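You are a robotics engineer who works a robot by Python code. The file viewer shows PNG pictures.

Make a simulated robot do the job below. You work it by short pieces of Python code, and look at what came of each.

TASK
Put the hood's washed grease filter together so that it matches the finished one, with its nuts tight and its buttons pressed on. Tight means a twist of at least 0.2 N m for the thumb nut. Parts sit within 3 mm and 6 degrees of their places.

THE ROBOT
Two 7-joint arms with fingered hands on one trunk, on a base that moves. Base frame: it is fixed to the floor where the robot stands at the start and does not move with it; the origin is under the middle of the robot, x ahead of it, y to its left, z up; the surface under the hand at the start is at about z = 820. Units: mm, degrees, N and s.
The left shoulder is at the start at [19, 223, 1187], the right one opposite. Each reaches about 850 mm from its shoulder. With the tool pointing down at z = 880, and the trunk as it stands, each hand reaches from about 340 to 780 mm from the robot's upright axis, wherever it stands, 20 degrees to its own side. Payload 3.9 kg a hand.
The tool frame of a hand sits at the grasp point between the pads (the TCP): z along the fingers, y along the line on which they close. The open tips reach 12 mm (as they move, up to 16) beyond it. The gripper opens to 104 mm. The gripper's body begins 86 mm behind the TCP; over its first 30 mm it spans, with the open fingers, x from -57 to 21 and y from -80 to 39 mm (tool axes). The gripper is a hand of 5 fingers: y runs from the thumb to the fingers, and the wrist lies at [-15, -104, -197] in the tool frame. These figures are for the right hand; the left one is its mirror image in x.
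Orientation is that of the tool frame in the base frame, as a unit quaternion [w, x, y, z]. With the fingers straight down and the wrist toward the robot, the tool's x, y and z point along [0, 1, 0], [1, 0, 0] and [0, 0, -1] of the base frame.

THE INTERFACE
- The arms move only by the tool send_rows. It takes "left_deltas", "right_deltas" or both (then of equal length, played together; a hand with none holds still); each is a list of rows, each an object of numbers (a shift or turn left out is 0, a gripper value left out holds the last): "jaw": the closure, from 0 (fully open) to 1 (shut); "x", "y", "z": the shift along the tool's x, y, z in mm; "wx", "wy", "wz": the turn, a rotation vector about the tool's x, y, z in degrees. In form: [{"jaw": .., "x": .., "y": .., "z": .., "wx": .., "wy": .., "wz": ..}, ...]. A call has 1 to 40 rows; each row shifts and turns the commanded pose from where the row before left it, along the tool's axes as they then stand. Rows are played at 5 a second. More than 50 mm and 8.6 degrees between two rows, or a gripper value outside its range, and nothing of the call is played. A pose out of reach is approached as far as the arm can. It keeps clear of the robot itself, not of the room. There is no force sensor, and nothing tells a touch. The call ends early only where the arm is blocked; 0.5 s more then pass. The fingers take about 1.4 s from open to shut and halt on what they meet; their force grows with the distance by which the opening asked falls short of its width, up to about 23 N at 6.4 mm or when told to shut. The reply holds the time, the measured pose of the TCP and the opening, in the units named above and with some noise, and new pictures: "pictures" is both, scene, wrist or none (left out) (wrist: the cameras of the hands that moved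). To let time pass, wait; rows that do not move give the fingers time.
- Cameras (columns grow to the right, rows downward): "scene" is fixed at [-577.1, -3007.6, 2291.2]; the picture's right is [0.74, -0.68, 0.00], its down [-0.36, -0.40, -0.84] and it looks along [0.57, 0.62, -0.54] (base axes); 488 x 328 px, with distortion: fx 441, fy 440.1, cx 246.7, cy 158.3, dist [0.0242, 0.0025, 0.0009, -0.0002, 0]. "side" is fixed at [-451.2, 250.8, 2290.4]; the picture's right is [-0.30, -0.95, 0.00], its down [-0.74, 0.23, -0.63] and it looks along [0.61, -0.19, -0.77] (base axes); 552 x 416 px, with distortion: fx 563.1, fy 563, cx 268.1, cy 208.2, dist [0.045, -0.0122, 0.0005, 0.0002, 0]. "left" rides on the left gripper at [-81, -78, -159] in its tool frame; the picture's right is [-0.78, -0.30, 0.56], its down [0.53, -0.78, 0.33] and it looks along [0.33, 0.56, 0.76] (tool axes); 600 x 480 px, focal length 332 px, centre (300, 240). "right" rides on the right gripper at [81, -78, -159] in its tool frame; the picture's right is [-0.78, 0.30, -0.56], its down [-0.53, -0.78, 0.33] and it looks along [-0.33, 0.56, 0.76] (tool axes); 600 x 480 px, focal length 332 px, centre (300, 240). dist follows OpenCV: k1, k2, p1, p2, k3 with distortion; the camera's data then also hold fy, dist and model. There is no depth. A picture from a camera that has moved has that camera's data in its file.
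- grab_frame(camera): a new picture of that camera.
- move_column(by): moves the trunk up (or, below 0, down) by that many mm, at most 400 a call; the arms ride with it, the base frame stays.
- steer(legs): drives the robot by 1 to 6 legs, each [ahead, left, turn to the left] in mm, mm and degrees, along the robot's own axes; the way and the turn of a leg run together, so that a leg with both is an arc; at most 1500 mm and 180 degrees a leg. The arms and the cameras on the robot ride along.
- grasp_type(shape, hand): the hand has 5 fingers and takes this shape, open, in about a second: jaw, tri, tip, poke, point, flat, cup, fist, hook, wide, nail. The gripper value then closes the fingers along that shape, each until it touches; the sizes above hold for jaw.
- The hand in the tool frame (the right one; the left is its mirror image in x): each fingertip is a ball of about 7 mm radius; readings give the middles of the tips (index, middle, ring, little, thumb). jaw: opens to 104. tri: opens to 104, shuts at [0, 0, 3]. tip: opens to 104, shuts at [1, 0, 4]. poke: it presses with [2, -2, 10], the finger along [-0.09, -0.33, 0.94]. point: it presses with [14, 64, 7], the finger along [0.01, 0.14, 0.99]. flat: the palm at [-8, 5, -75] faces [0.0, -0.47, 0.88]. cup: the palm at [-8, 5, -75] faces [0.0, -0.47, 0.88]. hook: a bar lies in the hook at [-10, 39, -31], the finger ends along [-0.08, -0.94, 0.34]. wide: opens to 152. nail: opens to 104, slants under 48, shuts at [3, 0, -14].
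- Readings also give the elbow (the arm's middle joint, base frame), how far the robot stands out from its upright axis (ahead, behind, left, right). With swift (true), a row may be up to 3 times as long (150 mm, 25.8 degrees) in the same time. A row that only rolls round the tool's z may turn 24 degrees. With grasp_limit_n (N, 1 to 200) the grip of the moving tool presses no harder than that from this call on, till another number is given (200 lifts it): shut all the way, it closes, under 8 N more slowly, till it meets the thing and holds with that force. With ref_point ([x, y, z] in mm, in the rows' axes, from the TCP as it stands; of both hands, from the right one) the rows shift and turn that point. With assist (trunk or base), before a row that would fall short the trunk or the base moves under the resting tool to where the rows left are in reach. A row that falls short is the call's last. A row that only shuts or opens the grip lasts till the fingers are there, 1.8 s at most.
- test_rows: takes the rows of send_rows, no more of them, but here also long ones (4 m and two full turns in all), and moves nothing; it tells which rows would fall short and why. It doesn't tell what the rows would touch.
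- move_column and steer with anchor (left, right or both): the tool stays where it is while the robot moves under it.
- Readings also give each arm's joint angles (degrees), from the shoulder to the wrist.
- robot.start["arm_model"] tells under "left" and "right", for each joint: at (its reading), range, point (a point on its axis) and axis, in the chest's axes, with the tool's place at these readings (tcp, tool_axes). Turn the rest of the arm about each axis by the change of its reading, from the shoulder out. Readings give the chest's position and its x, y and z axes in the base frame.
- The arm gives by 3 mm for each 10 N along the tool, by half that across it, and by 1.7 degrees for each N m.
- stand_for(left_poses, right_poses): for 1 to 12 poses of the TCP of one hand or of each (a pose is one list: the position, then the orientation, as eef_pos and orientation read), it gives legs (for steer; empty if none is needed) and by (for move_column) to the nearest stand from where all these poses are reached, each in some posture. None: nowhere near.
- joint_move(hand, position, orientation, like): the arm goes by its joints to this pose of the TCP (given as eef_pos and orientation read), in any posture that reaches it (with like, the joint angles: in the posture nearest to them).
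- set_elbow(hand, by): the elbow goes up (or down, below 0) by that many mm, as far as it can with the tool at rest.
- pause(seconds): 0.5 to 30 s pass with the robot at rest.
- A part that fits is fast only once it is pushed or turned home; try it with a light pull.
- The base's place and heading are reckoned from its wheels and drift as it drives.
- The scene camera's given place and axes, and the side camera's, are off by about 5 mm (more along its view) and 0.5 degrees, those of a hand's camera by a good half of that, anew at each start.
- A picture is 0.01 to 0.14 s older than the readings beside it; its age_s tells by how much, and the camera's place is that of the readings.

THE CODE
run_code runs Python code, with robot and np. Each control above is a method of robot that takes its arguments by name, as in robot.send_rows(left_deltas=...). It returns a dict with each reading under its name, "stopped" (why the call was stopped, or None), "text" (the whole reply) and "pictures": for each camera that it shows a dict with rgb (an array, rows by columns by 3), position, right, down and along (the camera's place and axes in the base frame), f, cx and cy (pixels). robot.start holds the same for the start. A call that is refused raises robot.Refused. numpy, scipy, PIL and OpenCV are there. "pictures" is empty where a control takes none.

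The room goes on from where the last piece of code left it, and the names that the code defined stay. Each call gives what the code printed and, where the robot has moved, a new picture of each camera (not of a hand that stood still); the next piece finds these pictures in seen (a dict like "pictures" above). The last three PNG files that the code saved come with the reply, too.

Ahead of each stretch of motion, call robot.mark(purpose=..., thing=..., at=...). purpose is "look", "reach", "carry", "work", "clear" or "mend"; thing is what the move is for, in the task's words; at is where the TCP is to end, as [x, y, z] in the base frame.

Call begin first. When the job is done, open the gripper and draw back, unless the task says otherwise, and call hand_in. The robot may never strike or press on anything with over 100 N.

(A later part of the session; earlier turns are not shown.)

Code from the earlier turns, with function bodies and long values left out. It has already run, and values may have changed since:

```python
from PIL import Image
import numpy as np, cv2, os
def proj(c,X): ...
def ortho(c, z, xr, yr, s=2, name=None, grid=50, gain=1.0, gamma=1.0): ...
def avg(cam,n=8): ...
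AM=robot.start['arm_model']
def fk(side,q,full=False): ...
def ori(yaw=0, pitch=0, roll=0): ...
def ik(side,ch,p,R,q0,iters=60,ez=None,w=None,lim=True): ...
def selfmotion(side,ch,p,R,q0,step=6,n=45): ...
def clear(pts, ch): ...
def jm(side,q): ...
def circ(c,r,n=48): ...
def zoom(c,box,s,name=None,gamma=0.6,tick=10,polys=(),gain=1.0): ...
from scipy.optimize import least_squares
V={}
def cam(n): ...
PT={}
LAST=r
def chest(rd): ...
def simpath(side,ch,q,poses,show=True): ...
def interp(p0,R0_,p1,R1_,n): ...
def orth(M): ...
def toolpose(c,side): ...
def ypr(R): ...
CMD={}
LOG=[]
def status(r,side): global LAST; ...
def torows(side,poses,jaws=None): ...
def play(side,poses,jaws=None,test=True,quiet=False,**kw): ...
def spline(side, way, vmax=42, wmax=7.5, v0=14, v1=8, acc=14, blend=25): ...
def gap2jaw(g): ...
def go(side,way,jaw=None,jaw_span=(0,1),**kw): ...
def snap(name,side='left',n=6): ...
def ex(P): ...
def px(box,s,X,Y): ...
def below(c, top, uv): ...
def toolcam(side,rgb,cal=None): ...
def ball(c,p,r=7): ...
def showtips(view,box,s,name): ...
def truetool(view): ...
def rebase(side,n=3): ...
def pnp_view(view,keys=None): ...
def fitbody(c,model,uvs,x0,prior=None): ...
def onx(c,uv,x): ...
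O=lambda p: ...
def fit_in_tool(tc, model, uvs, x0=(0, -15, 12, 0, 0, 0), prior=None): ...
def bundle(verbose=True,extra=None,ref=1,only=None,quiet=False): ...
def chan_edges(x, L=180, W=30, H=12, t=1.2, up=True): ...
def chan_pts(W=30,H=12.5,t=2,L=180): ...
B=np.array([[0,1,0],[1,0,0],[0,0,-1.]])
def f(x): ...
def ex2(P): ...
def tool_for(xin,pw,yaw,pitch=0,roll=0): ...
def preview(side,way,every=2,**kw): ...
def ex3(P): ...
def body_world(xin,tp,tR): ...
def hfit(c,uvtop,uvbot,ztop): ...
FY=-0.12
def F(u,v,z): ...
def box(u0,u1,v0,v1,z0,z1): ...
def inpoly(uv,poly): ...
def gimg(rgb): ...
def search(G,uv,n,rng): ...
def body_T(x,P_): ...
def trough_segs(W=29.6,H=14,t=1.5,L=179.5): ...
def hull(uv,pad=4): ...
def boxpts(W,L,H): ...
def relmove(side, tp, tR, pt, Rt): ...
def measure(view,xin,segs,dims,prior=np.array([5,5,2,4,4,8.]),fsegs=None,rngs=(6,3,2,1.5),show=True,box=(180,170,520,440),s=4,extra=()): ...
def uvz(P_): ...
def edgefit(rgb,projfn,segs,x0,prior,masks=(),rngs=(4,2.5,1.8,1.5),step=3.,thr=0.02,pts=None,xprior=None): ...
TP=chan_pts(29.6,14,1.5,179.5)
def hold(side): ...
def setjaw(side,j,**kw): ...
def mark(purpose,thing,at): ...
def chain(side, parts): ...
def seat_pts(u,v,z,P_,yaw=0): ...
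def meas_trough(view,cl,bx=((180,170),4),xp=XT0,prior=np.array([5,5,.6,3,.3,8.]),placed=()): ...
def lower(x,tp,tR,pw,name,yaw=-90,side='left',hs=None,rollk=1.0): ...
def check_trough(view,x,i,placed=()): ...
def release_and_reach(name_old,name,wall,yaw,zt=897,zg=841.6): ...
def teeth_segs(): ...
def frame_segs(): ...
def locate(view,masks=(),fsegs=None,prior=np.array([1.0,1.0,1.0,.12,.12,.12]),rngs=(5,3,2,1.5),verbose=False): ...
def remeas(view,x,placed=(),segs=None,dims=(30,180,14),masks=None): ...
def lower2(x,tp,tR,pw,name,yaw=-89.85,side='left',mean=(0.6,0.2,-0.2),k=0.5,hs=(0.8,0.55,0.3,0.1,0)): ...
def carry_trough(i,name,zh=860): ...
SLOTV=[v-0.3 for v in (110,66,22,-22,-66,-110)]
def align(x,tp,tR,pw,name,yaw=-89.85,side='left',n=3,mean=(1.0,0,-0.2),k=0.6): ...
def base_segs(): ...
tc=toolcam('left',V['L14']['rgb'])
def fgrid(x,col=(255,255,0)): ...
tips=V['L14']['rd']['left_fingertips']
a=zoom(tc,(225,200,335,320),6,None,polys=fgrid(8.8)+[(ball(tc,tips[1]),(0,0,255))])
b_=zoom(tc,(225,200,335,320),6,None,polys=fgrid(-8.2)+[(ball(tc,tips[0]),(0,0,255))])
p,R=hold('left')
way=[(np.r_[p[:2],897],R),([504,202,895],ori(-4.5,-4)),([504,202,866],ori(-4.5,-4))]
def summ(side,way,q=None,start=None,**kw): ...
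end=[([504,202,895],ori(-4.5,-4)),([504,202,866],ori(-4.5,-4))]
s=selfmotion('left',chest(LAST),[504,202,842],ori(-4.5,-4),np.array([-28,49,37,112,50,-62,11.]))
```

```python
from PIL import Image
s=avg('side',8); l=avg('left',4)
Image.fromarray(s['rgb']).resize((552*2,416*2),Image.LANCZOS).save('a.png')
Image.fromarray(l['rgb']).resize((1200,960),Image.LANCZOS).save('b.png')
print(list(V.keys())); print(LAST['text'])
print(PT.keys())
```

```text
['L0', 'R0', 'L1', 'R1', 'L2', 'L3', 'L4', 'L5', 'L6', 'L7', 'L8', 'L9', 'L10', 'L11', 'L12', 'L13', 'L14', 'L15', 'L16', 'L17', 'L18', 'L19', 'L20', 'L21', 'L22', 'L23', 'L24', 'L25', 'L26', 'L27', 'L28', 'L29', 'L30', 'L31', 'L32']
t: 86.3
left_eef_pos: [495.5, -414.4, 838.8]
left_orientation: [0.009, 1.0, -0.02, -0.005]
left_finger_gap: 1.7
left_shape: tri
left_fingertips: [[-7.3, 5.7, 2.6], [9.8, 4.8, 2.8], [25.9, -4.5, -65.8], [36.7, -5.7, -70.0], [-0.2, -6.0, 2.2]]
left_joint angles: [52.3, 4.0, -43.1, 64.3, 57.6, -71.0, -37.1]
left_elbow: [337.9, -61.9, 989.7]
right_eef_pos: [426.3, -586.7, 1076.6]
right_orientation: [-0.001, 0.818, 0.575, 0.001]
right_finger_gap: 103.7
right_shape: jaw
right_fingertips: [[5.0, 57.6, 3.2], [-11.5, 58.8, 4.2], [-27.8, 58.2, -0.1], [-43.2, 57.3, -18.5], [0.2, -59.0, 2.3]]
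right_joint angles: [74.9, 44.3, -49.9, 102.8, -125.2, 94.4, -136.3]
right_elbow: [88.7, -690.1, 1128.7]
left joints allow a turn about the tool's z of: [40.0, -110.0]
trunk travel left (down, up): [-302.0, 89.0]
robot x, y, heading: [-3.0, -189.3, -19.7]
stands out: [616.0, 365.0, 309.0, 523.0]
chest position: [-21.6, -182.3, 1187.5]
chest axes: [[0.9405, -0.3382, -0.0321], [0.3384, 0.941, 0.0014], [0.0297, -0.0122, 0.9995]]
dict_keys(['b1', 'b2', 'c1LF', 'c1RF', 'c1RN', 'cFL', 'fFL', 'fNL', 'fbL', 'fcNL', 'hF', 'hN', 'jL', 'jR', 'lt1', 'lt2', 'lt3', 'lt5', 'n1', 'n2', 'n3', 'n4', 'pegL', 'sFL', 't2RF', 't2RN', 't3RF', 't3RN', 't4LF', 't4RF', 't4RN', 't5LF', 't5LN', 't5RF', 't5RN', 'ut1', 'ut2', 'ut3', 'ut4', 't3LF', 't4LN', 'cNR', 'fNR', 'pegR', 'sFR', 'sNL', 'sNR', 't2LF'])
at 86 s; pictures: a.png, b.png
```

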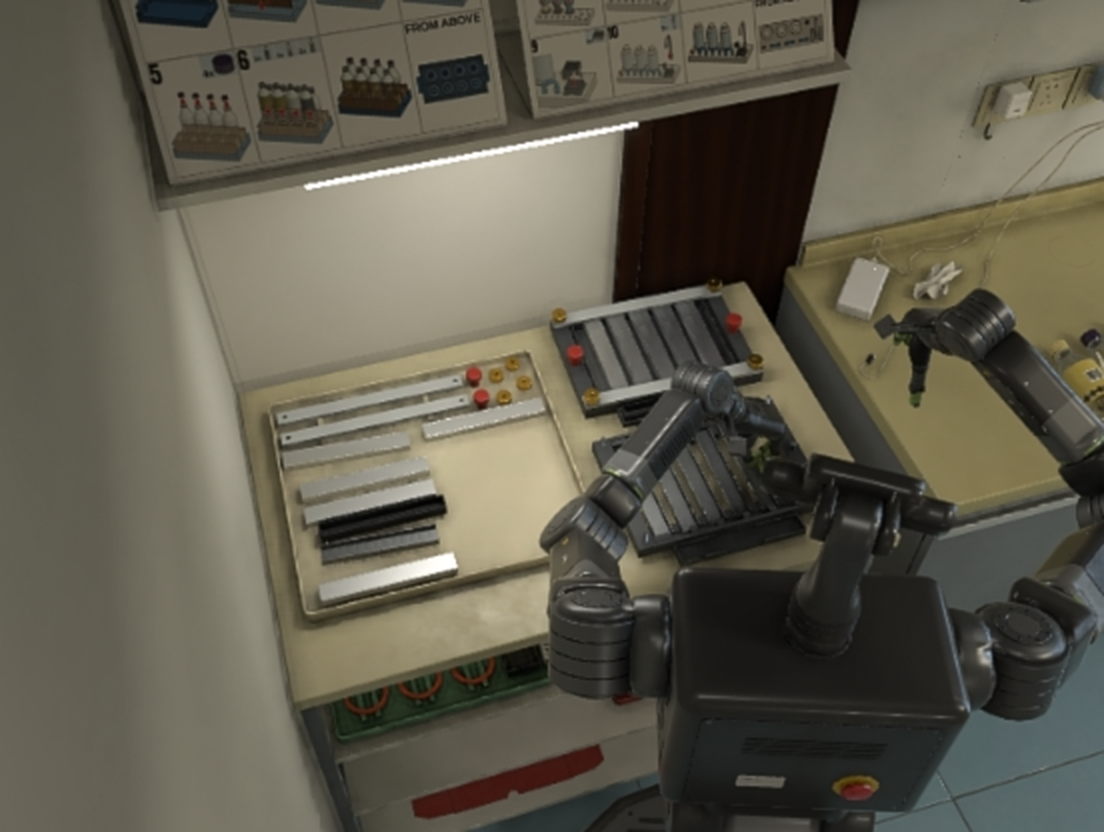

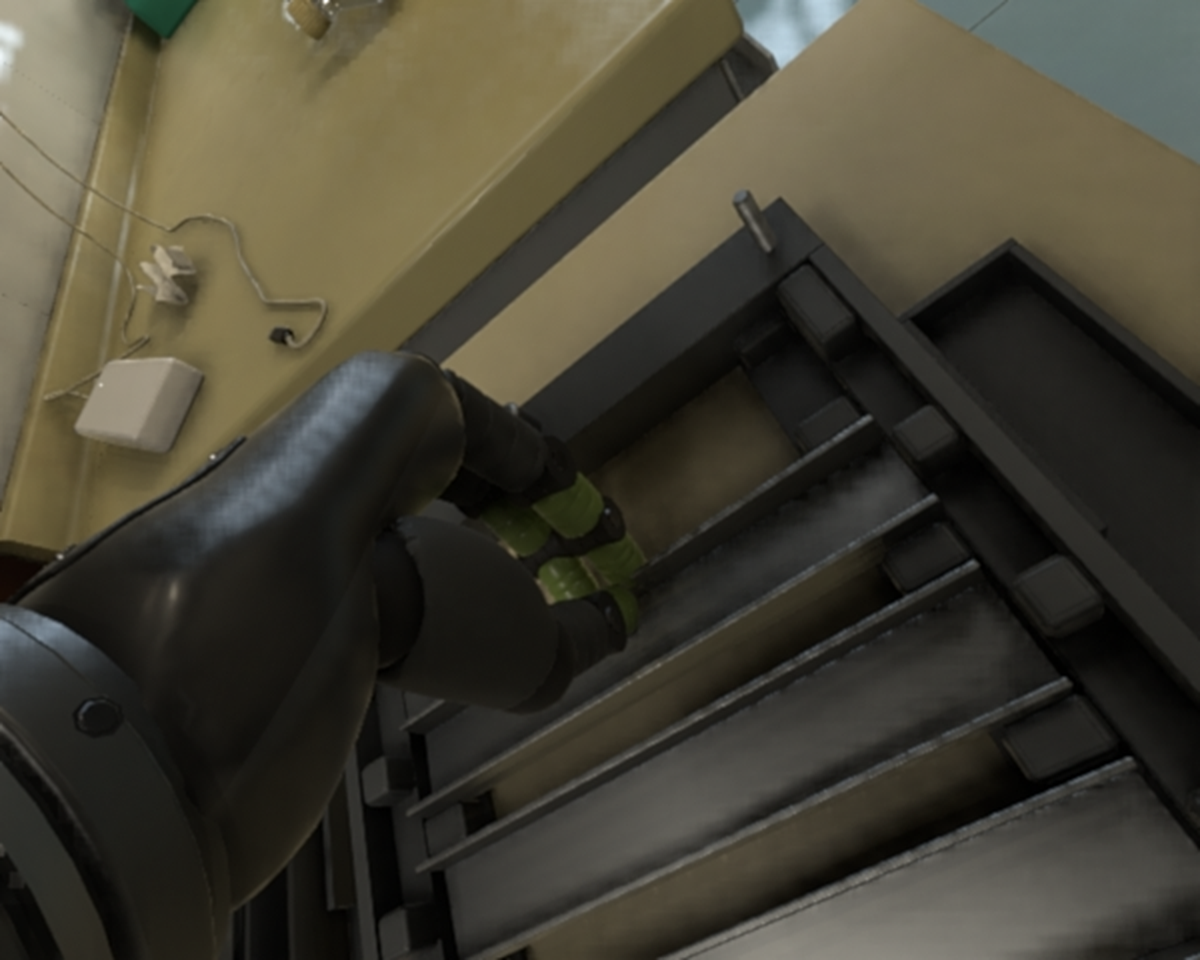

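```python
ch=chest(LAST); q0=np.array(LAST['left_joint angles'])
p,R=hold('left')
gT6=np.array([504.2,202.3,842.0]); RT6=ori(-4.5,-4)
s=selfmotion('left',ch,gT6+[0,0,24],RT6,q0)
for q,pts in s:
    if jm('left',q)>0: print(q.round(),pts[3].round(),np.round(clear(pts,ch)),round(jm('left',q)))
print(AM['left']['range'])
q1,e1=summ('left',[(p+[0,0,60],R),(gT6+[0,0,60],RT6),(gT6+[0,0,24],RT6)])
for l in LOG:
    if l[0]=='left': print(l[1]['t'],l[4][0].round(),l[1]['left_elbow'],l[1]['left_joint angles'])
```

```text
[ 104.   12.  124.  111.  -46.  -70. -127.] [ 412.   -8. 1245.] [ 83. 140. 101.] 23
[ 101.   10.  122.  111.  -45.  -73. -124.] [ 413.  -20. 1230.] [ 83. 140.  99.] 25
[  98.    9.  120.  111.  -43.  -76. -121.] [ 413.  -31. 1213.] [ 83. 140.  96.] 27
[  95.    7.  118.  111.  -42.  -78. -118.] [ 413.  -40. 1197.] [ 83. 140.  93.] 29
[  92.    5.  115.  111.  -40.  -81. -115.] [ 411.  -49. 1179.] [ 83. 140.  90.] 28
[  89.    4.  113.  111.  -38.  -83. -112.] [ 409.  -56. 1162.] [ 83. 140.  87.] 27
[  85.    3.  111.  111.  -36.  -85. -110.] [ 405.  -63. 1144.] [ 83. 140.  84.] 26
[  82.    1.  108.  111.  -34.  -87. -106.] [ 401.  -68. 1127.] [ 83. 140.  81.] 24
[  79.    0.  105.  111.  -32.  -89. -103.] [ 396.  -71. 1110.] [ 83. 140.  77.] 23
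[  76.   -0.  103.  111.  -30.  -91. -100.] [ 391.  -74. 1092.] [ 83. 140.  74.] 23
[ 72.  -1. 100. 111. -28. -93. -97.] [ 384.  -76. 1075.] [ 83. 140.  70.] 22
[ 69.  -2.  98. 111. -25. -95. -94.] [ 377.  -76. 1059.] [ 83. 140.  66.] 20
[ 66.  -2.  95. 111. -23. -96. -91.] [ 370.  -76. 1043.] [ 83. 128.  63.] 19
[ 63.  -2.  93. 111. -20. -97. -87.] [ 362.  -74. 1027.] [ 83. 112.  59.] 18
[ 59.  -2.  90. 111. -18. -98. -84.] [ 353.  -71. 1012.] [83. 97. 55.] 17
[ 56.  -2.  87. 111. -15. -99. -81.] [344. -68. 997.] [83. 82. 51.] 16
[  53.   -2.   85.  111.  -12. -100.  -77.] [335. -63. 983.] [83. 68. 48.] 15
[  50.   -2.   82.  111.  -10. -101.  -74.] [325. -57. 970.] [83. 55. 45.] 14
[  47.   -1.   80.  111.   -7. -101.  -71.] [315. -51. 958.] [83. 43. 42.] 14
[  44.   -0.   77.  111.   -4. -102.  -67.] [304. -43. 946.] [83. 31. 40.] 13
[  41.    0.   75.  111.   -1. -102.  -64.] [294. -35. 935.] [83. 21. 39.] 13
[  37.    1.   73.  111.    1. -102.  -60.] [283. -26. 925.] [83. 13. 39.] 13
[  34.    2.   70.  111.    4. -102.  -57.] [272. -16. 916.] [83.  9. 40.] 13
[  31.    3.   68.  111.    7. -101.  -53.] [261.  -6. 908.] [83.  8. 42.] 14
[  28.    5.   66.  111.   10. -101.  -50.] [249.   6. 901.] [83. 10. 46.] 14
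[  26.    6.   63.  111.   13. -100.  -46.] [238.  18. 894.] [83. 15. 50.] 15
[ 23.   8.  61. 111.  15. -99. -43.] [227.  31. 889.] [83. 21. 55.] 16
[ 20.   9.  59. 111.  18. -98. -39.] [215.  44. 885.] [83. 24. 60.] 17
[ 17.  11.  57. 111.  21. -97. -36.] [204.  59. 883.] [83. 28. 66.] 18
[ 14.  13.  55. 111.  23. -96. -32.] [193.  73. 881.] [83. 33. 72.] 19
[ 11.  15.  53. 111.  26. -94. -29.] [182.  88. 881.] [83. 40. 78.] 21
[  8.  17.  51. 111.  28. -93. -26.] [172. 104. 882.] [83. 47. 85.] 22
[  5.  19.  50. 111.  31. -91. -22.] [161. 120. 884.] [83. 51. 92.] 24
[  3.  22.  48. 111.  33. -89. -19.] [152. 136. 888.] [83. 55. 99.] 26
[ -0.  24.  46. 111.  35. -87. -16.] [143. 152. 894.] [ 83.  61. 106.] 28
[ -3.  27.  45. 111.  37. -84. -13.] [134. 169. 900.] [ 83.  67. 114.] 31
[ -6.  29.  43. 111.  39. -82. -10.] [126. 185. 908.] [ 83.  74. 121.] 33
[ -9.  32.  42. 111.  41. -79.  -7.] [119. 201. 918.] [ 83.  81. 129.] 33
[-12.  35.  41. 111.  43. -77.  -4.] [113. 216. 928.] [ 83.  88. 136.] 33
[-15.  37.  40. 111.  44. -74.  -1.] [107. 231. 940.] [ 79.  96. 144.] 33
[-18.  40.  39. 111.  46. -71.   2.] [103. 245. 953.] [ 65. 102. 151.] 33
[-21.  43.  38. 111.  47. -68.   5.] [100. 259. 967.] [ 51. 108. 158.] 33
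[-24.  46.  37. 111.  49. -66.   8.] [ 97. 272. 982.] [ 38. 114. 165.] 33
[-27.  49.  37. 111.  50. -63.  11.] [ 96. 283. 998.] [ 27. 120. 171.] 33
[-30.  52.  37. 111.  51. -60.  13.] [  95.  294. 1014.] [ 16. 127. 177.] 33
[-34.  54.  37. 111.  51. -57.  16.] [  96.  303. 1030.] [  7. 133. 182.] 32
[-37.  57.  37. 111.  52. -54.  19.] [  97.  312. 1046.] [ -2. 139. 187.] 29
[-41.  60.  38. 111.  53. -51.  22.] [  99.  319. 1062.] [ -9. 140. 192.] 25
[-45.  62.  39. 111.  53. -49.  24.] [ 102.  325. 1078.] [-15. 140. 196.] 21
[-49.  64.  40. 111.  53. -46.  27.] [ 105.  329. 1092.] [-19. 140. 199.] 17
[-53.  66.  42. 111.  53. -44.  29.] [ 108.  333. 1106.] [-23. 140. 202.] 13
[-57.  68.  44. 111.  53. -42.  31.] [ 112.  335. 1118.] [-25. 140. 204.] 9
[-62.  69.  47. 111.  53. -40.  34.] [ 116.  337. 1130.] [-27. 140. 206.] 4
[[-66.0, 170.0], [-23.0, 147.0], [-147.0, 147.0], [2.0, 144.0], [-164.0, 164.0], [-115.0, 115.0], [-172.0, 172.0]]
rows 19 max y 293.0 end [ 96. 284. 999.] clear wall,table,chest [17. 49. 52.] jm 22.0 err 0.0 [-27.  49.  37. 111.  50. -62.  11.]
3.0 [ 601. -181. 1123.] [394.1, -2.0, 1065.6] [66.2, 15.9, -16.2, 93.6, 23.6, -115.4, 18.4]
5.4 [655. -22. 935.] [319.2, 102.6, 965.0] [38.1, 28.9, -5.2, 92.7, 17.3, -92.0, 21.7]
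7.7 [666. -26. 854.] [293.6, 101.8, 946.8] [32.4, 26.8, -6.1, 85.5, 15.5, -79.0, 20.9]
8.4 [666. -26. 850.] [292.1, 98.7, 944.6] [32.1, 26.7, -6.2, 85.3, 15.3, -78.6, 21.0]
9.7 [666. -26. 833.] [293.6, 95.0, 940.8] [31.5, 26.2, -6.6, 84.3, 14.1, -76.1, 21.3]
11.0 [674. -26. 849.] [300.9, 93.8, 948.9] [33.7, 26.4, -6.7, 82.9, 14.9, -77.6, 20.4]
12.0 [670. -26. 839.] [298.7, 95.6, 941.5] [32.8, 25.9, -6.8, 82.9, 13.6, -76.9, 21.7]
13.7 [666. -26. 835.] [278.9, 100.9, 934.4] [29.2, 26.0, -6.2, 86.9, 11.7, -74.0, 23.4]
15.5 [666. -26. 841.] [278.9, 100.9, 934.4] [29.2, 26.0, -6.3, 87.3, 11.6, -74.5, 23.5]
17.1 [650. -40. 900.] [292.7, 96.2, 944.3] [32.3, 26.3, -6.4, 95.4, 12.0, -85.3, 24.4]
20.4 [ 498. -240.  880.] [304.7, 63.3, 943.9] [35.8, 22.2, -23.4, 97.0, 56.3, -86.1, -28.9]
21.6 [ 499. -238.  867.] [302.3, 69.7, 942.7] [35.1, 22.8, -23.0, 94.3, 59.9, -84.4, -36.0]
23.2 [ 498. -239.  841.] [292.6, 72.3, 934.0] [32.9, 22.5, -23.3, 92.0, 59.8, -81.2, -39.3]
28.9 [614. -23. 842.] [247.4, 122.1, 920.0] [21.0, 27.8, -4.3, 99.7, 12.9, -79.4, 25.4]
30.1 [614. -23. 842.] [247.4, 122.1, 920.0] [21.0, 27.8, -4.3, 99.7, 12.9, -79.4, 25.4]
34.8 [ 498. -283.  872.] [310.9, 36.3, 947.5] [38.8, 17.9, -26.5, 90.5, 56.9, -83.3, -34.2]
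36.4 [ 498. -283.  843.] [310.2, 33.7, 943.2] [38.3, 17.3, -27.7, 86.1, 57.7, -81.8, -38.4]
37.6 [ 498. -284.  842.] [304.4, 37.1, 939.8] [36.9, 17.6, -27.3, 87.4, 57.1, -79.9, -38.7]
43.8 [566. -22. 842.] [214.6, 137.3, 910.3] [13.3, 28.1, -2.6, 110.2, 12.0, -82.7, 27.6]
45.1 [566. -22. 842.] [214.6, 137.3, 910.3] [13.4, 28.0, -2.7, 110.2, 11.8, -82.7, 27.7]
49.2 [ 498. -327.  870.] [320.1, -0.7, 955.9] [42.7, 12.3, -30.0, 83.5, 54.4, -81.4, -34.2]
50.8 [ 498. -326.  865.] [325.3, -2.1, 957.5] [43.3, 12.4, -30.5, 82.0, 56.3, -82.0, -38.0]
51.9 [ 498. -327.  843.] [316.2, -5.3, 952.9] [42.5, 12.0, -31.3, 79.7, 55.6, -80.1, -39.6]
53.2 [ 500. -327.  842.] [316.2, -5.3, 952.9] [42.4, 12.1, -31.3, 79.3, 55.7, -79.9, -40.0]
59.7 [518. -21. 842.] [175.6, 151.5, 901.9] [5.4, 28.0, -1.0, 120.5, 10.6, -85.4, 30.1]
60.9 [518. -21. 842.] [175.6, 151.5, 901.9] [5.3, 27.9, -0.9, 120.3, 10.7, -85.2, 30.0]
65.7 [ 498. -371.  869.] [335.9, -18.9, 978.7] [49.0, 10.4, -39.2, 76.5, 57.7, -75.4, -31.8]
67.2 [ 499. -369.  864.] [336.9, -19.0, 976.2] [48.3, 11.0, -40.2, 78.7, 54.1, -74.9, -28.5]
68.9 [ 498. -370.  842.] [334.8, -19.4, 969.3] [46.6, 10.6, -40.5, 76.6, 53.9, -72.2, -30.4]
75.6 [471.   1. 842.] [152.1, 224.1, 940.8] [-4.8, 41.1, -2.6, 128.7, 16.1, -81.6, 42.3]
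76.7 [471.   1. 842.] [151.4, 222.1, 933.6] [-5.0, 41.1, -2.5, 128.9, 16.1, -81.7, 42.4]
81.5 [ 498. -415.  868.] [341.3, -54.5, 993.5] [52.9, 5.3, -42.3, 69.3, 55.9, -72.3, -30.4]
82.6 [ 498. -414.  862.] [342.9, -58.9, 994.3] [53.8, 4.5, -42.7, 66.1, 58.3, -73.0, -36.1]
83.8 [ 498. -414.  841.] [343.4, -65.0, 995.2] [53.1, 3.9, -42.9, 63.7, 58.0, -71.2, -37.4]
85.1 [ 497. -414.  841.] [341.1, -63.4, 992.6] [52.7, 4.0, -42.9, 64.0, 57.9, -71.2, -37.3]
86.3 [ 495. -414.  841.] [337.9, -61.9, 989.7] [52.3, 4.0, -43.1, 64.3, 57.6, -71.0, -37.1]
at 86 s; pictures: none, as the robot has not moved
```

```python
def jpath(side,ch,qa,qb,n=10):
    out=[]
    for t in np.linspace(0,1,n+1):
        q=np.array(qa)*(1-t)+np.array(qb)*t; T,A,pts,axs=fk(side,q,True); pts=(ch[1]@pts.T).T+ch[0]
        out.append((q,ch[0]+ch[1]@T,ch[1]@A,pts))
    return out
qa,_,_=ik('left',ch,p+[0,0,45],R,q0)
for like in ([-3,27,45,111,37,-84,-13],[-12,35,41,111,43,-77,-4]):
    qb,err,pts=ik('left',ch,gT6+[0,0,40],RT6,like)
    print('like',qb.round(),pts[3].round())
    for q,T,A,pts in jpath('left',ch,qa,qb): print('  ',T.round(),ypr(A).round(),pts[3].round(),np.round(clear(pts,ch)))
    qg,err,pts=ik('left',ch,gT6,RT6,qb)
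    s6=F(0,-96,860)
    summ('left',[(np.r_[gT6[:2],905],RT6),(np.r_[s6[:2],905],ori(-92,-4)),(np.r_[s6[:2],845],ori(-92,-4))],q=qg,start=(gT6,RT6))
```

```text
like [ -2.  28.  45. 113.  38. -87. -11.] [141. 174. 904.]
   [ 495. -414.  886.] [-92.  -1.  -1.] [ 351.  -64. 1005.] [311.  90.  55.]
   [ 508. -384.  883.] [-85.  -5.  -5.] [338. -43. 980.] [306.  65.  56.]
   [ 525. -344.  877.] [-77.  -7.  -8.] [322. -21. 958.] [302.  43.  57.]
   [ 542. -294.  870.] [-68.  -8. -11.] [304.   3. 939.] [297.  24.  61.]
   [ 556. -236.  860.] [-59.  -8. -13.] [284.  27. 923.] [283.  11.  66.]
   [ 566. -170.  851.] [-50.  -8. -14.] [262.  52. 910.] [258.   9.  74.]
   [569. -98. 844.] [-40.  -6. -14.] [239.  77. 901.] [233.  11.  83.]
   [564. -21. 842.] [-31.  -5. -12.] [214. 102. 896.] [208.  15.  92.]
   [551.  56. 846.] [-22.  -4.  -9.] [190. 126. 895.] [167.  30. 101.]
   [531. 131. 859.] [-13.  -3.  -5.] [165. 151. 898.] [121.  49. 110.]
   [504. 202. 882.] [-5. -4.  0.] [141. 174. 904.] [ 83.  73. 118.]
rows 20 max y 175.0 end [309. -99. 972.] clear wall,table,chest [83.  8. 25.] jm 19.0 err 0.0 [ 47.  -4. -27.  63.  46. -76. -45.]
like [-11.  36.  41. 113.  44. -79.  -2.] [118. 221. 933.]
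   [ 495. -414.  886.] [-92.  -1.  -1.] [ 351.  -64. 1005.] [311.  90.  55.]
   [ 507. -379.  873.] [-84.  -5.  -6.] [336. -38. 977.] [305.  62.  57.]
   [ 521. -334.  859.] [-75.  -6. -10.] [318.  -9. 952.] [300.  37.  60.]
   [ 535. -280.  845.] [-65.  -7. -14.] [296.  20. 932.] [290.  18.  66.]
   [ 546. -218.  831.] [-55.  -6. -16.] [272.  50. 917.] [260.   9.  75.]
   [ 552. -149.  820.] [-46.  -5. -17.] [246.  80. 906.] [230.   9.  87.]
   [553. -76. 814.] [-36.  -3. -16.] [220. 110. 901.] [200.  10.  98.]
   [547.  -1. 817.] [-27.  -2. -14.] [192. 140. 901.] [170.  25. 110.]
   [536.  72. 828.] [-19.  -2. -10.] [166. 168. 907.] [142.  39. 120.]
   [521. 141. 850.] [-11.  -2.  -6.] [141. 196. 918.] [114.  63. 131.]
   [504. 202. 882.] [-5. -4.  0.] [118. 221. 933.] [ 83.  94. 141.]
rows 20 max y 225.0 end [326. -82. 981.] clear wall,table,chest [83. 20. 38.] jm 22.0 err 0.0 [ 50.  -0. -36.  63.  53. -72. -41.]
at 86 s; pictures: none, as the robot has not moved
```

```python
p,R=hold('left'); mark('clear','fifth trough',p+[0,0,25])
ps,js=chain('left',[('jaw',gap2jaw(13)),('way',[(p+[0,0,25],R)],dict(v0=8,v1=20))]); r=play('left',ps,js,quiet=True)
mark('reach','sixth trough',gT6)
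mid=np.array([503,140,888.])
way=[(np.r_[p[:2],900],R),(mid+[0,-60,10],ori(-12,-4)),(mid,RT6)]
summ('left',way)
r=go('left',way,v0=20,v1=8,acc=10,blend=20)
c=snap('L33')
zoom(c,(0,0,600,480),2,'a.png',gamma=0.6,tick=20)
```

```text
rows 17 max y 286.0 end [ 119.  286. 1003.] clear wall,table,chest [24. 45. 55.] jm 20.0 err 0.0 [-22.  52.  29. 120.  43. -68.  24.]
t 92.9 stop None | cmd [503. 140. 888.] [-4.5 -4.   0. ] | cam-tcp [502.  138.1 887.4] [-4.45 -4.08  0.21] | read [502.8, 138.8, 887.6] gap 12.4
   q [-19.7, 49.1, 28.9, 120.7, 41.6, -70.9, 22.2] elbow [119.1, 276.2, 988.4] chest z 1187.1 tips [[-8.5, 13.1, 4.0], [8.6, 12.8, 2.8], [24.7, -7.3, -54.4], [36.4, -8.4, -61.8], [0.3, -13.8, 2.2]]
   !! left joints allow a turn about the tool's z of [200.0, -60.0]
at 93 s; pictures: scene, left, side, a.png
```

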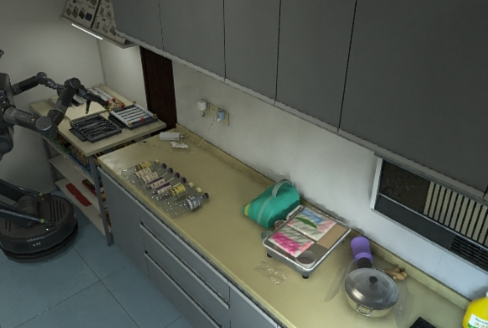

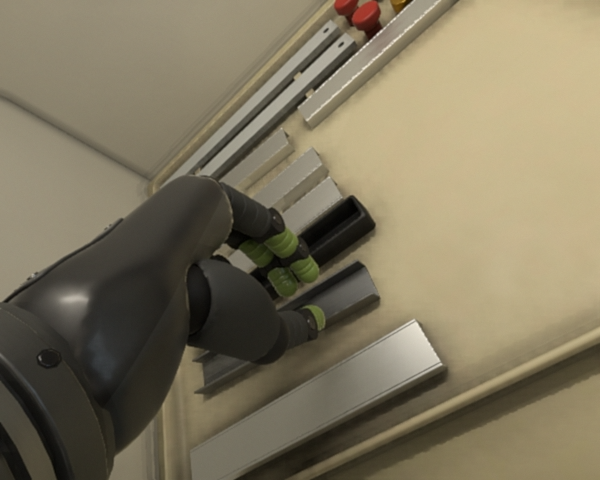

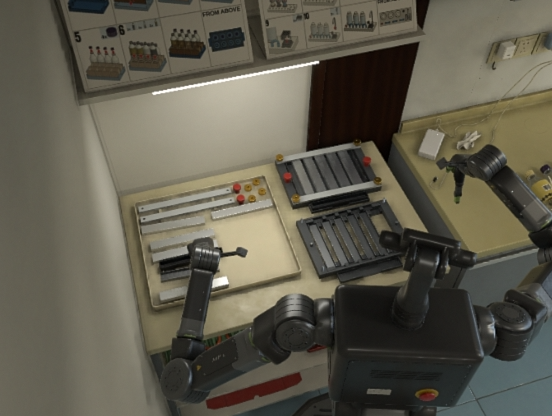

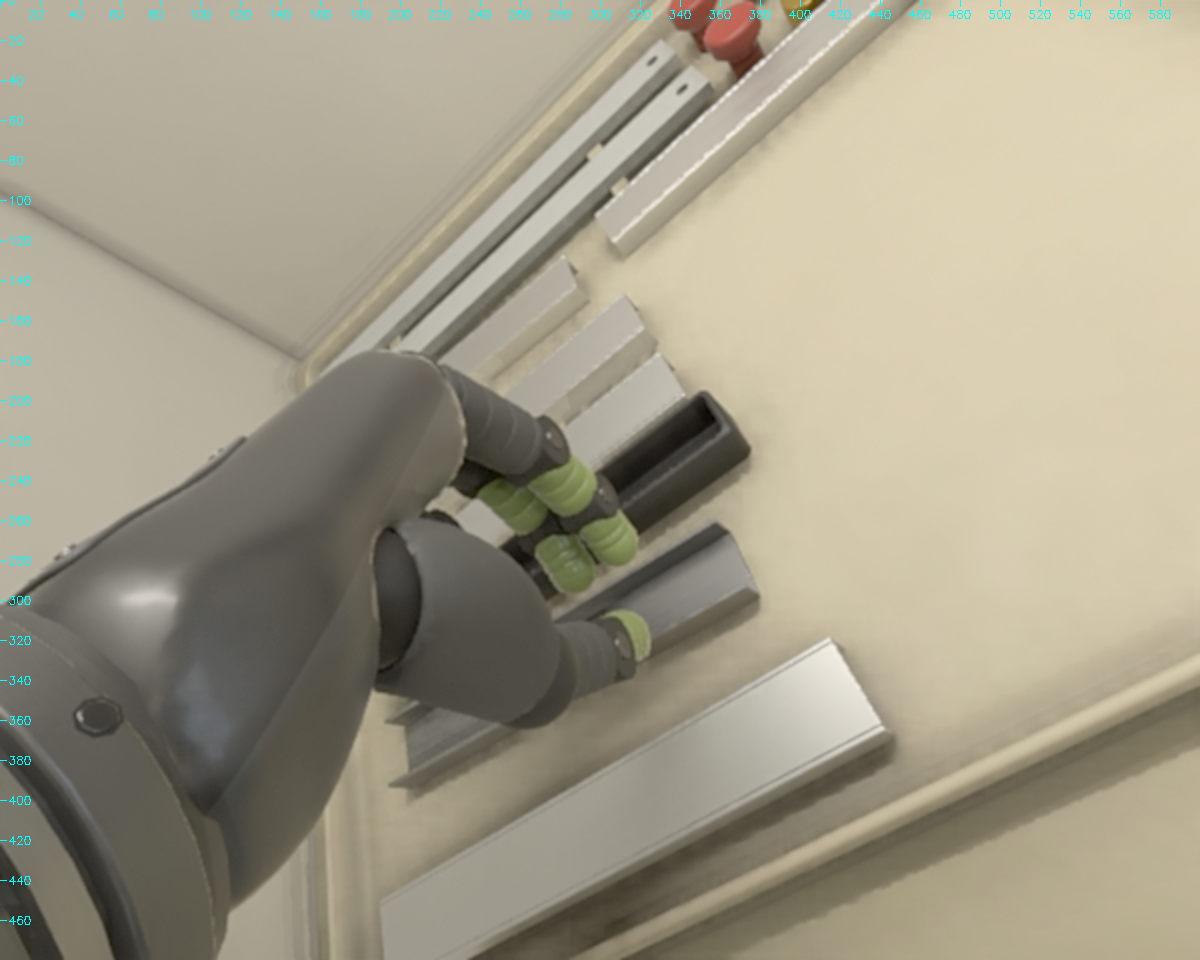

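```python
c=cam('L33')
zoom(c,(320,180,460,390),6,'a.png',gamma=0.6,tick=10)
zoom(c,(180,330,260,480),7,'b.png',gamma=0.6,tick=10)
ortho(c,842.3,(420,860),(-20,330),2.5,'c.png',grid=50,gamma=0.6)
```

```text
at 93 s; pictures: a.png, b.png, c.png
```

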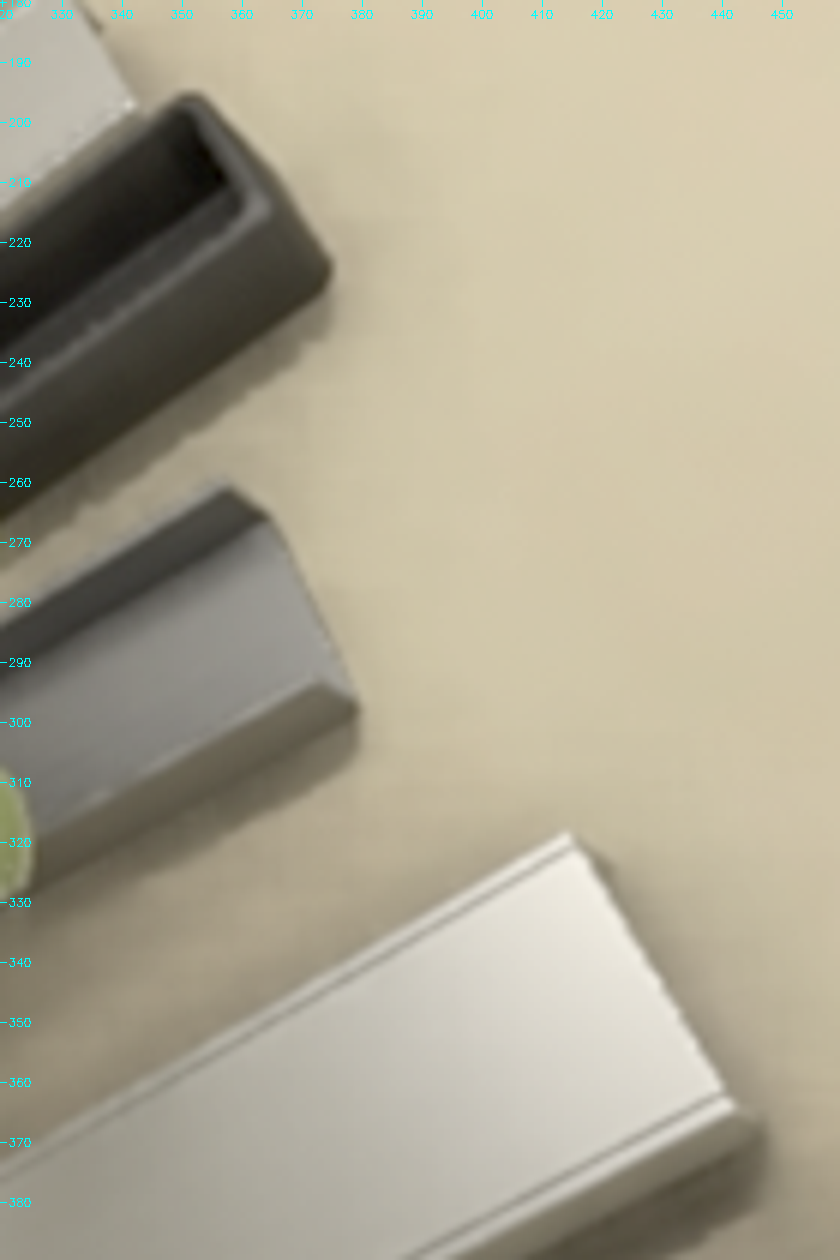

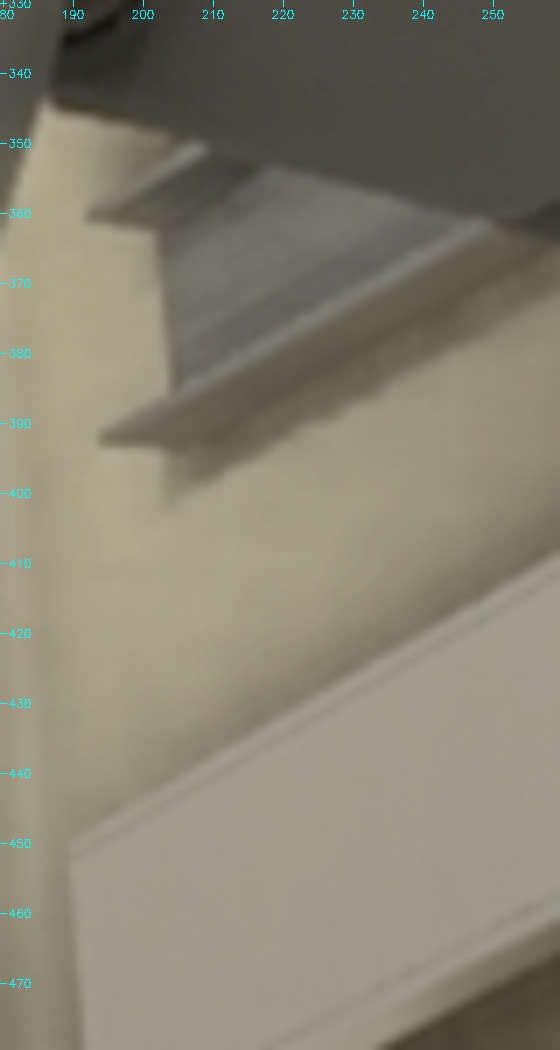

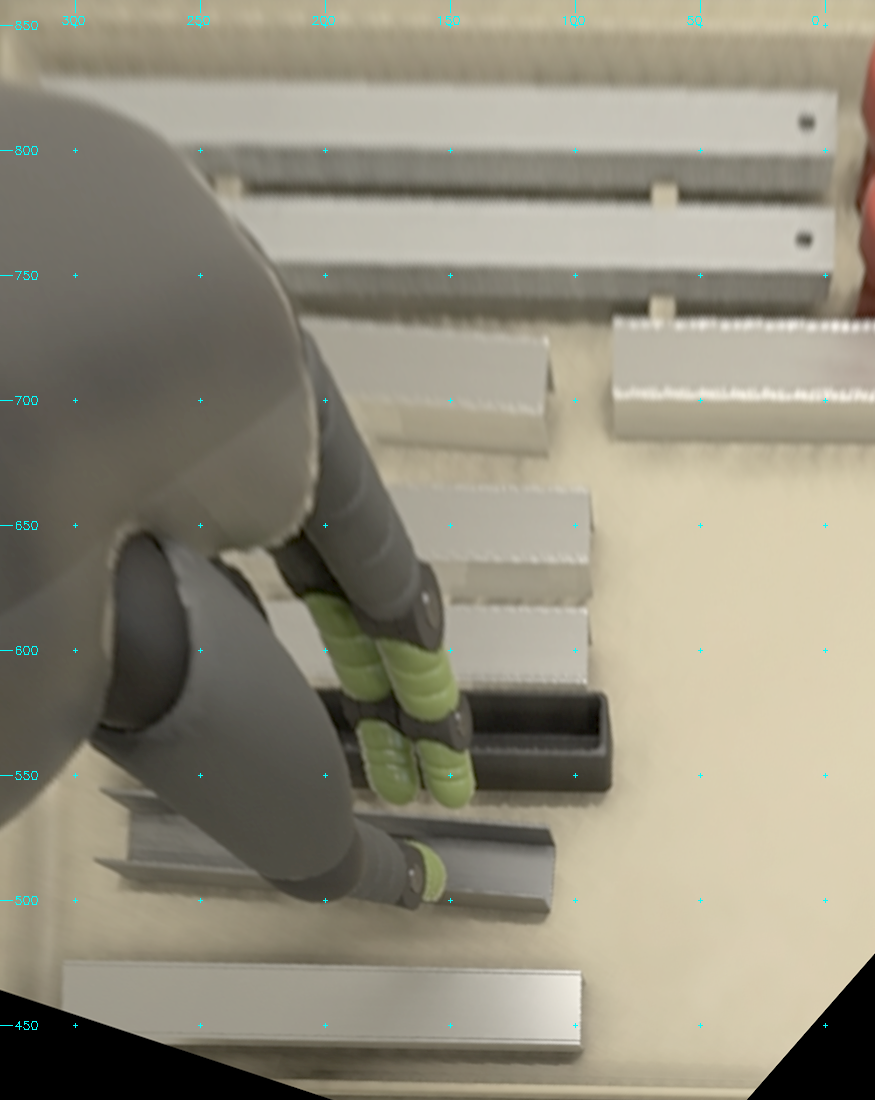

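```python
def wpts(x,P_): return (np.array(P_,float)@B)@ori(x[3]).T+x[:3]
A1=((320,180),6); B1=((180,330),7)
cl={'RFo':px(*A1,226,481),'RFf':px(*A1,272,516),'RNo':px(*A1,320,682),'RNb':px(*A1,362,711),'LFo':px(*B1,82,214),'LFf':px(*B1,158,230),'LNo':px(*B1,95,441),'LNb':px(*B1,165,449)}
f=lambda x:(proj(c,wpts(x,[TP[k] for k in cl]))-np.array(list(cl.values()))).ravel()
s=least_squares(f,[521,200,828.3,-4.5]); print(s.x.round(2),s.fun.round(1))
s2=least_squares(lambda y:f([y[0],y[1],828.3,y[2]]),[521,200,-4.5]); print(s2.x.round(2),s2.fun.round(1))
xw=s.x; print('near wall centre',wpts(xw,[[-14.05,0,14]]), wpts([s2.x[0],s2.x[1],828.3,s2.x[2]],[[-14.05,0,14]]))
mark('reach','sixth trough',gT6)
r=robot.set_elbow(hand='left',by=-50); status(r,'left')
```

```text
[521.95 200.64 830.69  -4.99] [-0.6 -1.3  0.   0.3 -0.6  0.3  0.7  0.8 -0.6 -0.9 -0.4  0.  -0.6  0.5
  2.2  0.2]
[523.04 201.71  -4.82] [-1.1 -0.7 -0.6  0.7 -1.3  0.4  0.   0.9  0.6 -0.8  0.7  0.1  0.7  0.3
  3.4 -0.1]
near wall centre [[507.94980635 201.86753756 844.68881483]] [[509.03599361 202.8898569  842.3       ]]
t 93.9 stop None | cmd [503. 140. 888.] [-4.5 -4.   0. ] | cam-tcp [501.9 136.7 887.9] [-4.43 -4.08  0.06] | read [503.5, 137.9, 887.6] gap 12.4
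   q [-11.1, 38.6, 31.0, 120.8, 38.0, -79.5, 11.9] elbow [124.1, 232.0, 941.4] chest z 1186.7 tips [[-8.5, 13.1, 4.0], [8.6, 12.8, 2.8], [24.7, -7.3, -54.4], [36.4, -8.4, -61.8], [0.3, -13.8, 2.2]]
at 94 s; pictures: scene, side
```

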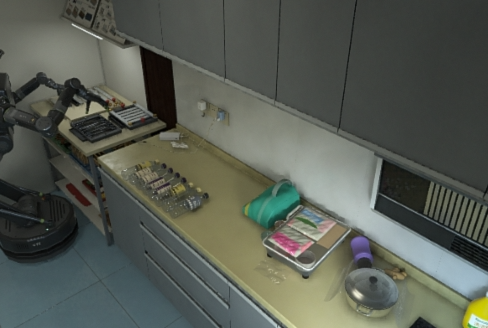

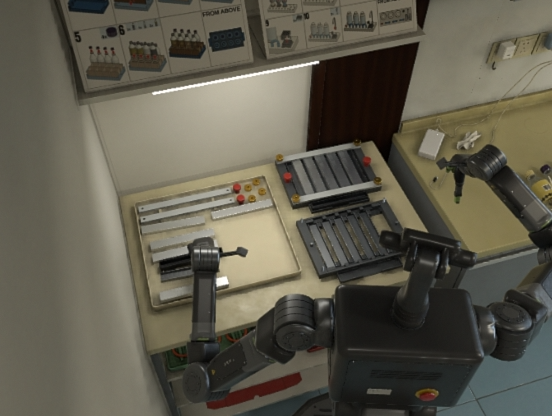

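```python
g=np.array([505.2,204.0,842.6]); Rg=ori(-4.9,-4); mark('reach','sixth trough',g)
way=[(g+[0,0,32],Rg),(g,Rg)]
summ('left',way)
r=go('left',way,v0=12,v1=4,acc=9,blend=14)
c=snap('L34')
zoom(c,(180,170,480,440),4,'a.png',gamma=0.6,tick=10)
```

```text
rows 5 max y 243.0 end [101. 236. 939.] clear wall,table,chest [ 67.  83. 143.] jm 25.0 err 0.0 [-16.  37.  37. 109.  44. -70.  -1.]
t 95.4 stop None | cmd [505.2 204.  842.6] [-4.9 -4.  -0. ] | cam-tcp [505.7 202.5 843.6] [-5.14 -4.02 -0.02] | read [506.6, 204.1, 842.0] gap 12.4
   q [-15.5, 36.7, 37.4, 109.1, 43.9, -69.7, -1.7] elbow [101.1, 233.3, 937.5] chest z 1187.4 tips [[-8.5, 13.1, 4.0], [8.6, 12.8, 2.8], [24.7, -7.3, -54.4], [36.4, -8.4, -61.8], [0.3, -13.8, 2.2]]
   !! left joints allow a turn about the tool's z of [180.0, -240.0]
at 95 s; pictures: scene, left, side, a.png
```

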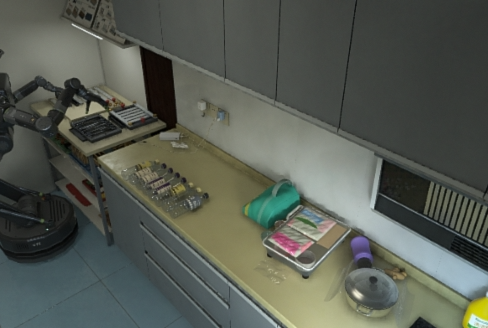

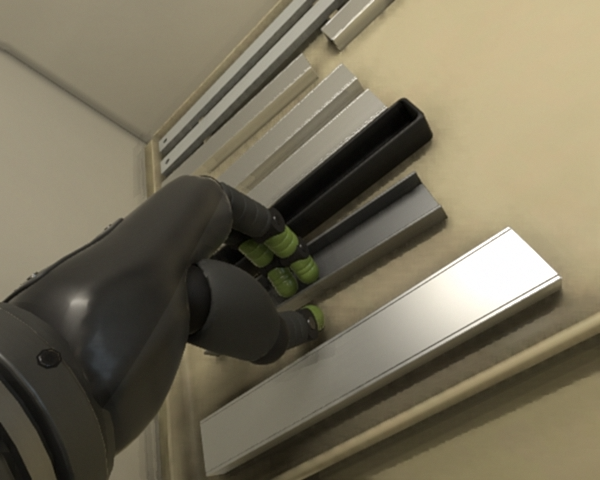

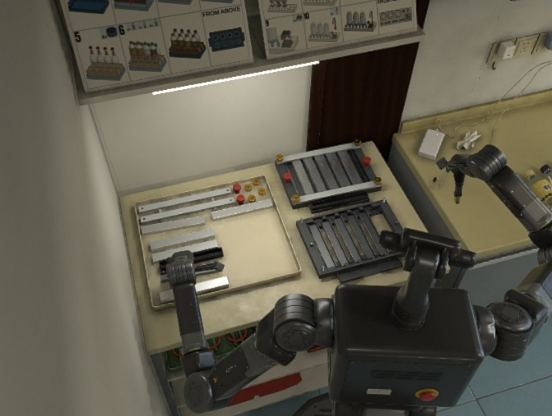

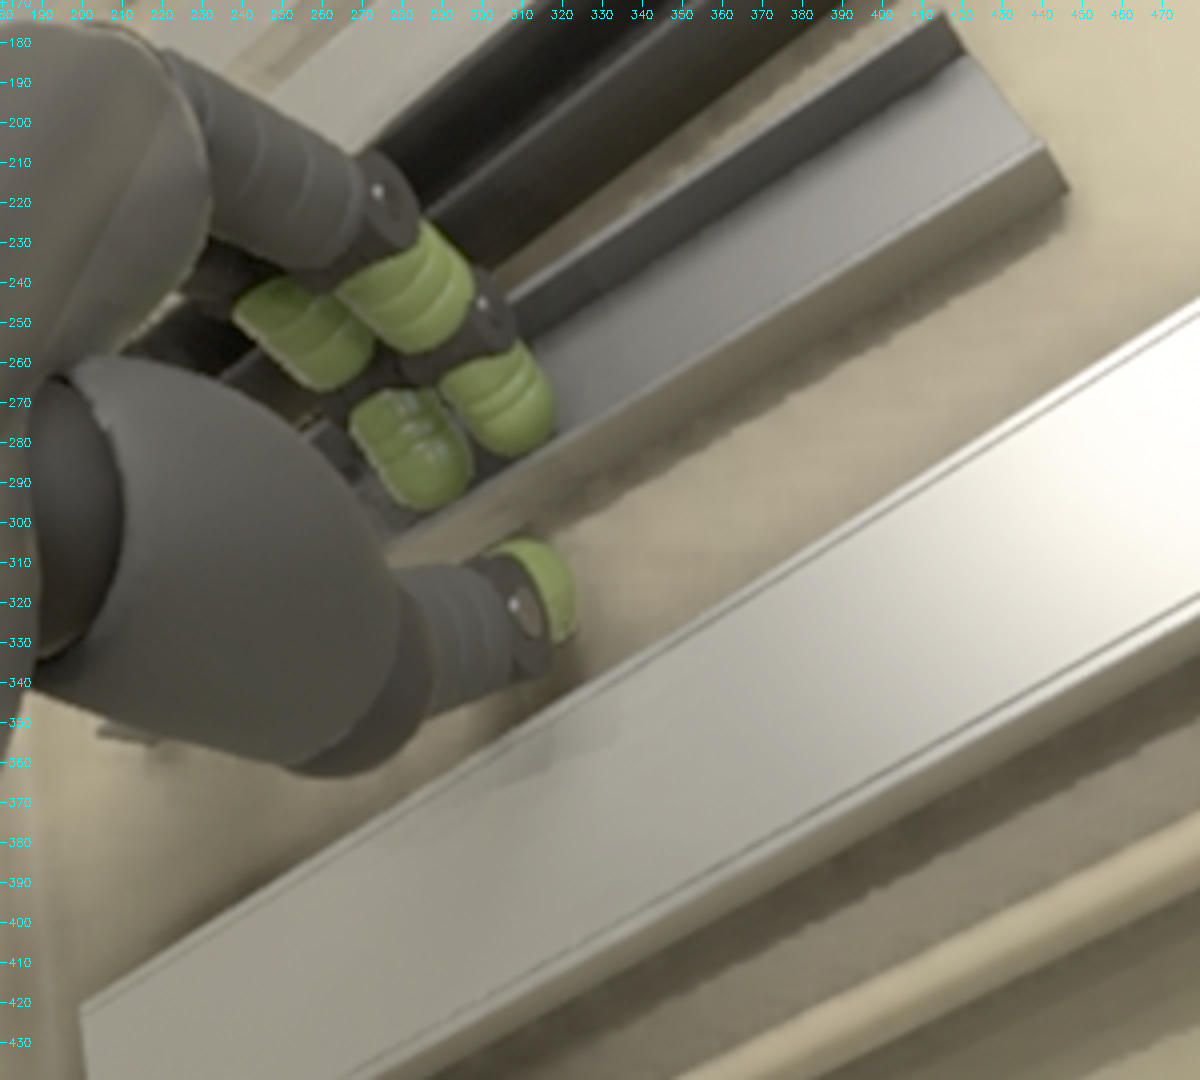

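```python
XT6=np.array([1.2,12.5,13.5,3,0.4,1.8])
p,R=hold('left'); pt,Rt=tool_for(XT6,F(0.8,SLOTV[5],862),-89.85+FY); pt=pt+[0.6,0.2,-0.2]; print(pt,ypr(Rt))
way=[(np.r_[p[:2],905],R),(np.r_[pt[:2],905],Rt),(pt,Rt)]
summ('left',way)
r=setjaw('left',1.0,grasp_limit_n=15)
mark('carry','sixth trough',pt)
r=go('left',way,v0=6,acc=10,v1=6,blend=25)
c=snap('L35')
zoom(c,(180,130,520,440),3.5,'a.png',gamma=0.5,tick=10)
```

```text
[ 496.75107707 -429.65508519  874.63781422] [-88.15789043  -2.99317659  -0.44737052]
rows 20 max y 249.0 end [336. -77. 995.] clear wall,table,chest [61. 29. 44.] jm 22.0 err 0.0 [ 53.   1. -39.  65.  53. -73. -32.]
t 96.3 stop None | cmd [505.2 204.  842.6] [-4.9 -4.  -0. ] | cam-tcp [505.4 202.2 843.7] [-5.12 -4.   -0.03] | read [506.2, 203.7, 842.0] gap 0.2
   q [-15.6, 36.6, 37.4, 109.2, 43.8, -69.7, -1.7] elbow [101.3, 231.2, 941.1] chest z 1187.4 tips [[-9.1, 5.9, 3.7], [9.1, 5.9, 3.8], [24.7, -6.6, -56.4], [36.4, -8.4, -61.8], [-0.1, -7.4, 2.8]]
   !! left joints allow a turn about the tool's z of [180.0, -240.0]
t 101.7 stop None | cmd [ 496.8 -429.7  874.6] [-88.2  -3.   -0.4] | cam-tcp [ 495.9 -431.3  874.2] [-88.22  -2.95  -0.18] | read [497.2, -430.6, 873.4] gap 0.2
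   q [54.1, 3.4, -43.0, 67.1, 55.9, -70.8, -30.2] elbow [345.3, -67.3, 996.5] chest z 1187.7 tips [[-8.4, 4.8, 3.6], [9.6, 4.4, 4.2], [25.1, -4.1, -64.8], [36.6, -5.9, -69.9], [0.8, -6.5, 2.8]]
   !! left joints allow a turn about the tool's z of [40.0, -110.0]
at 102 s; pictures: scene, left, side, a.png
```

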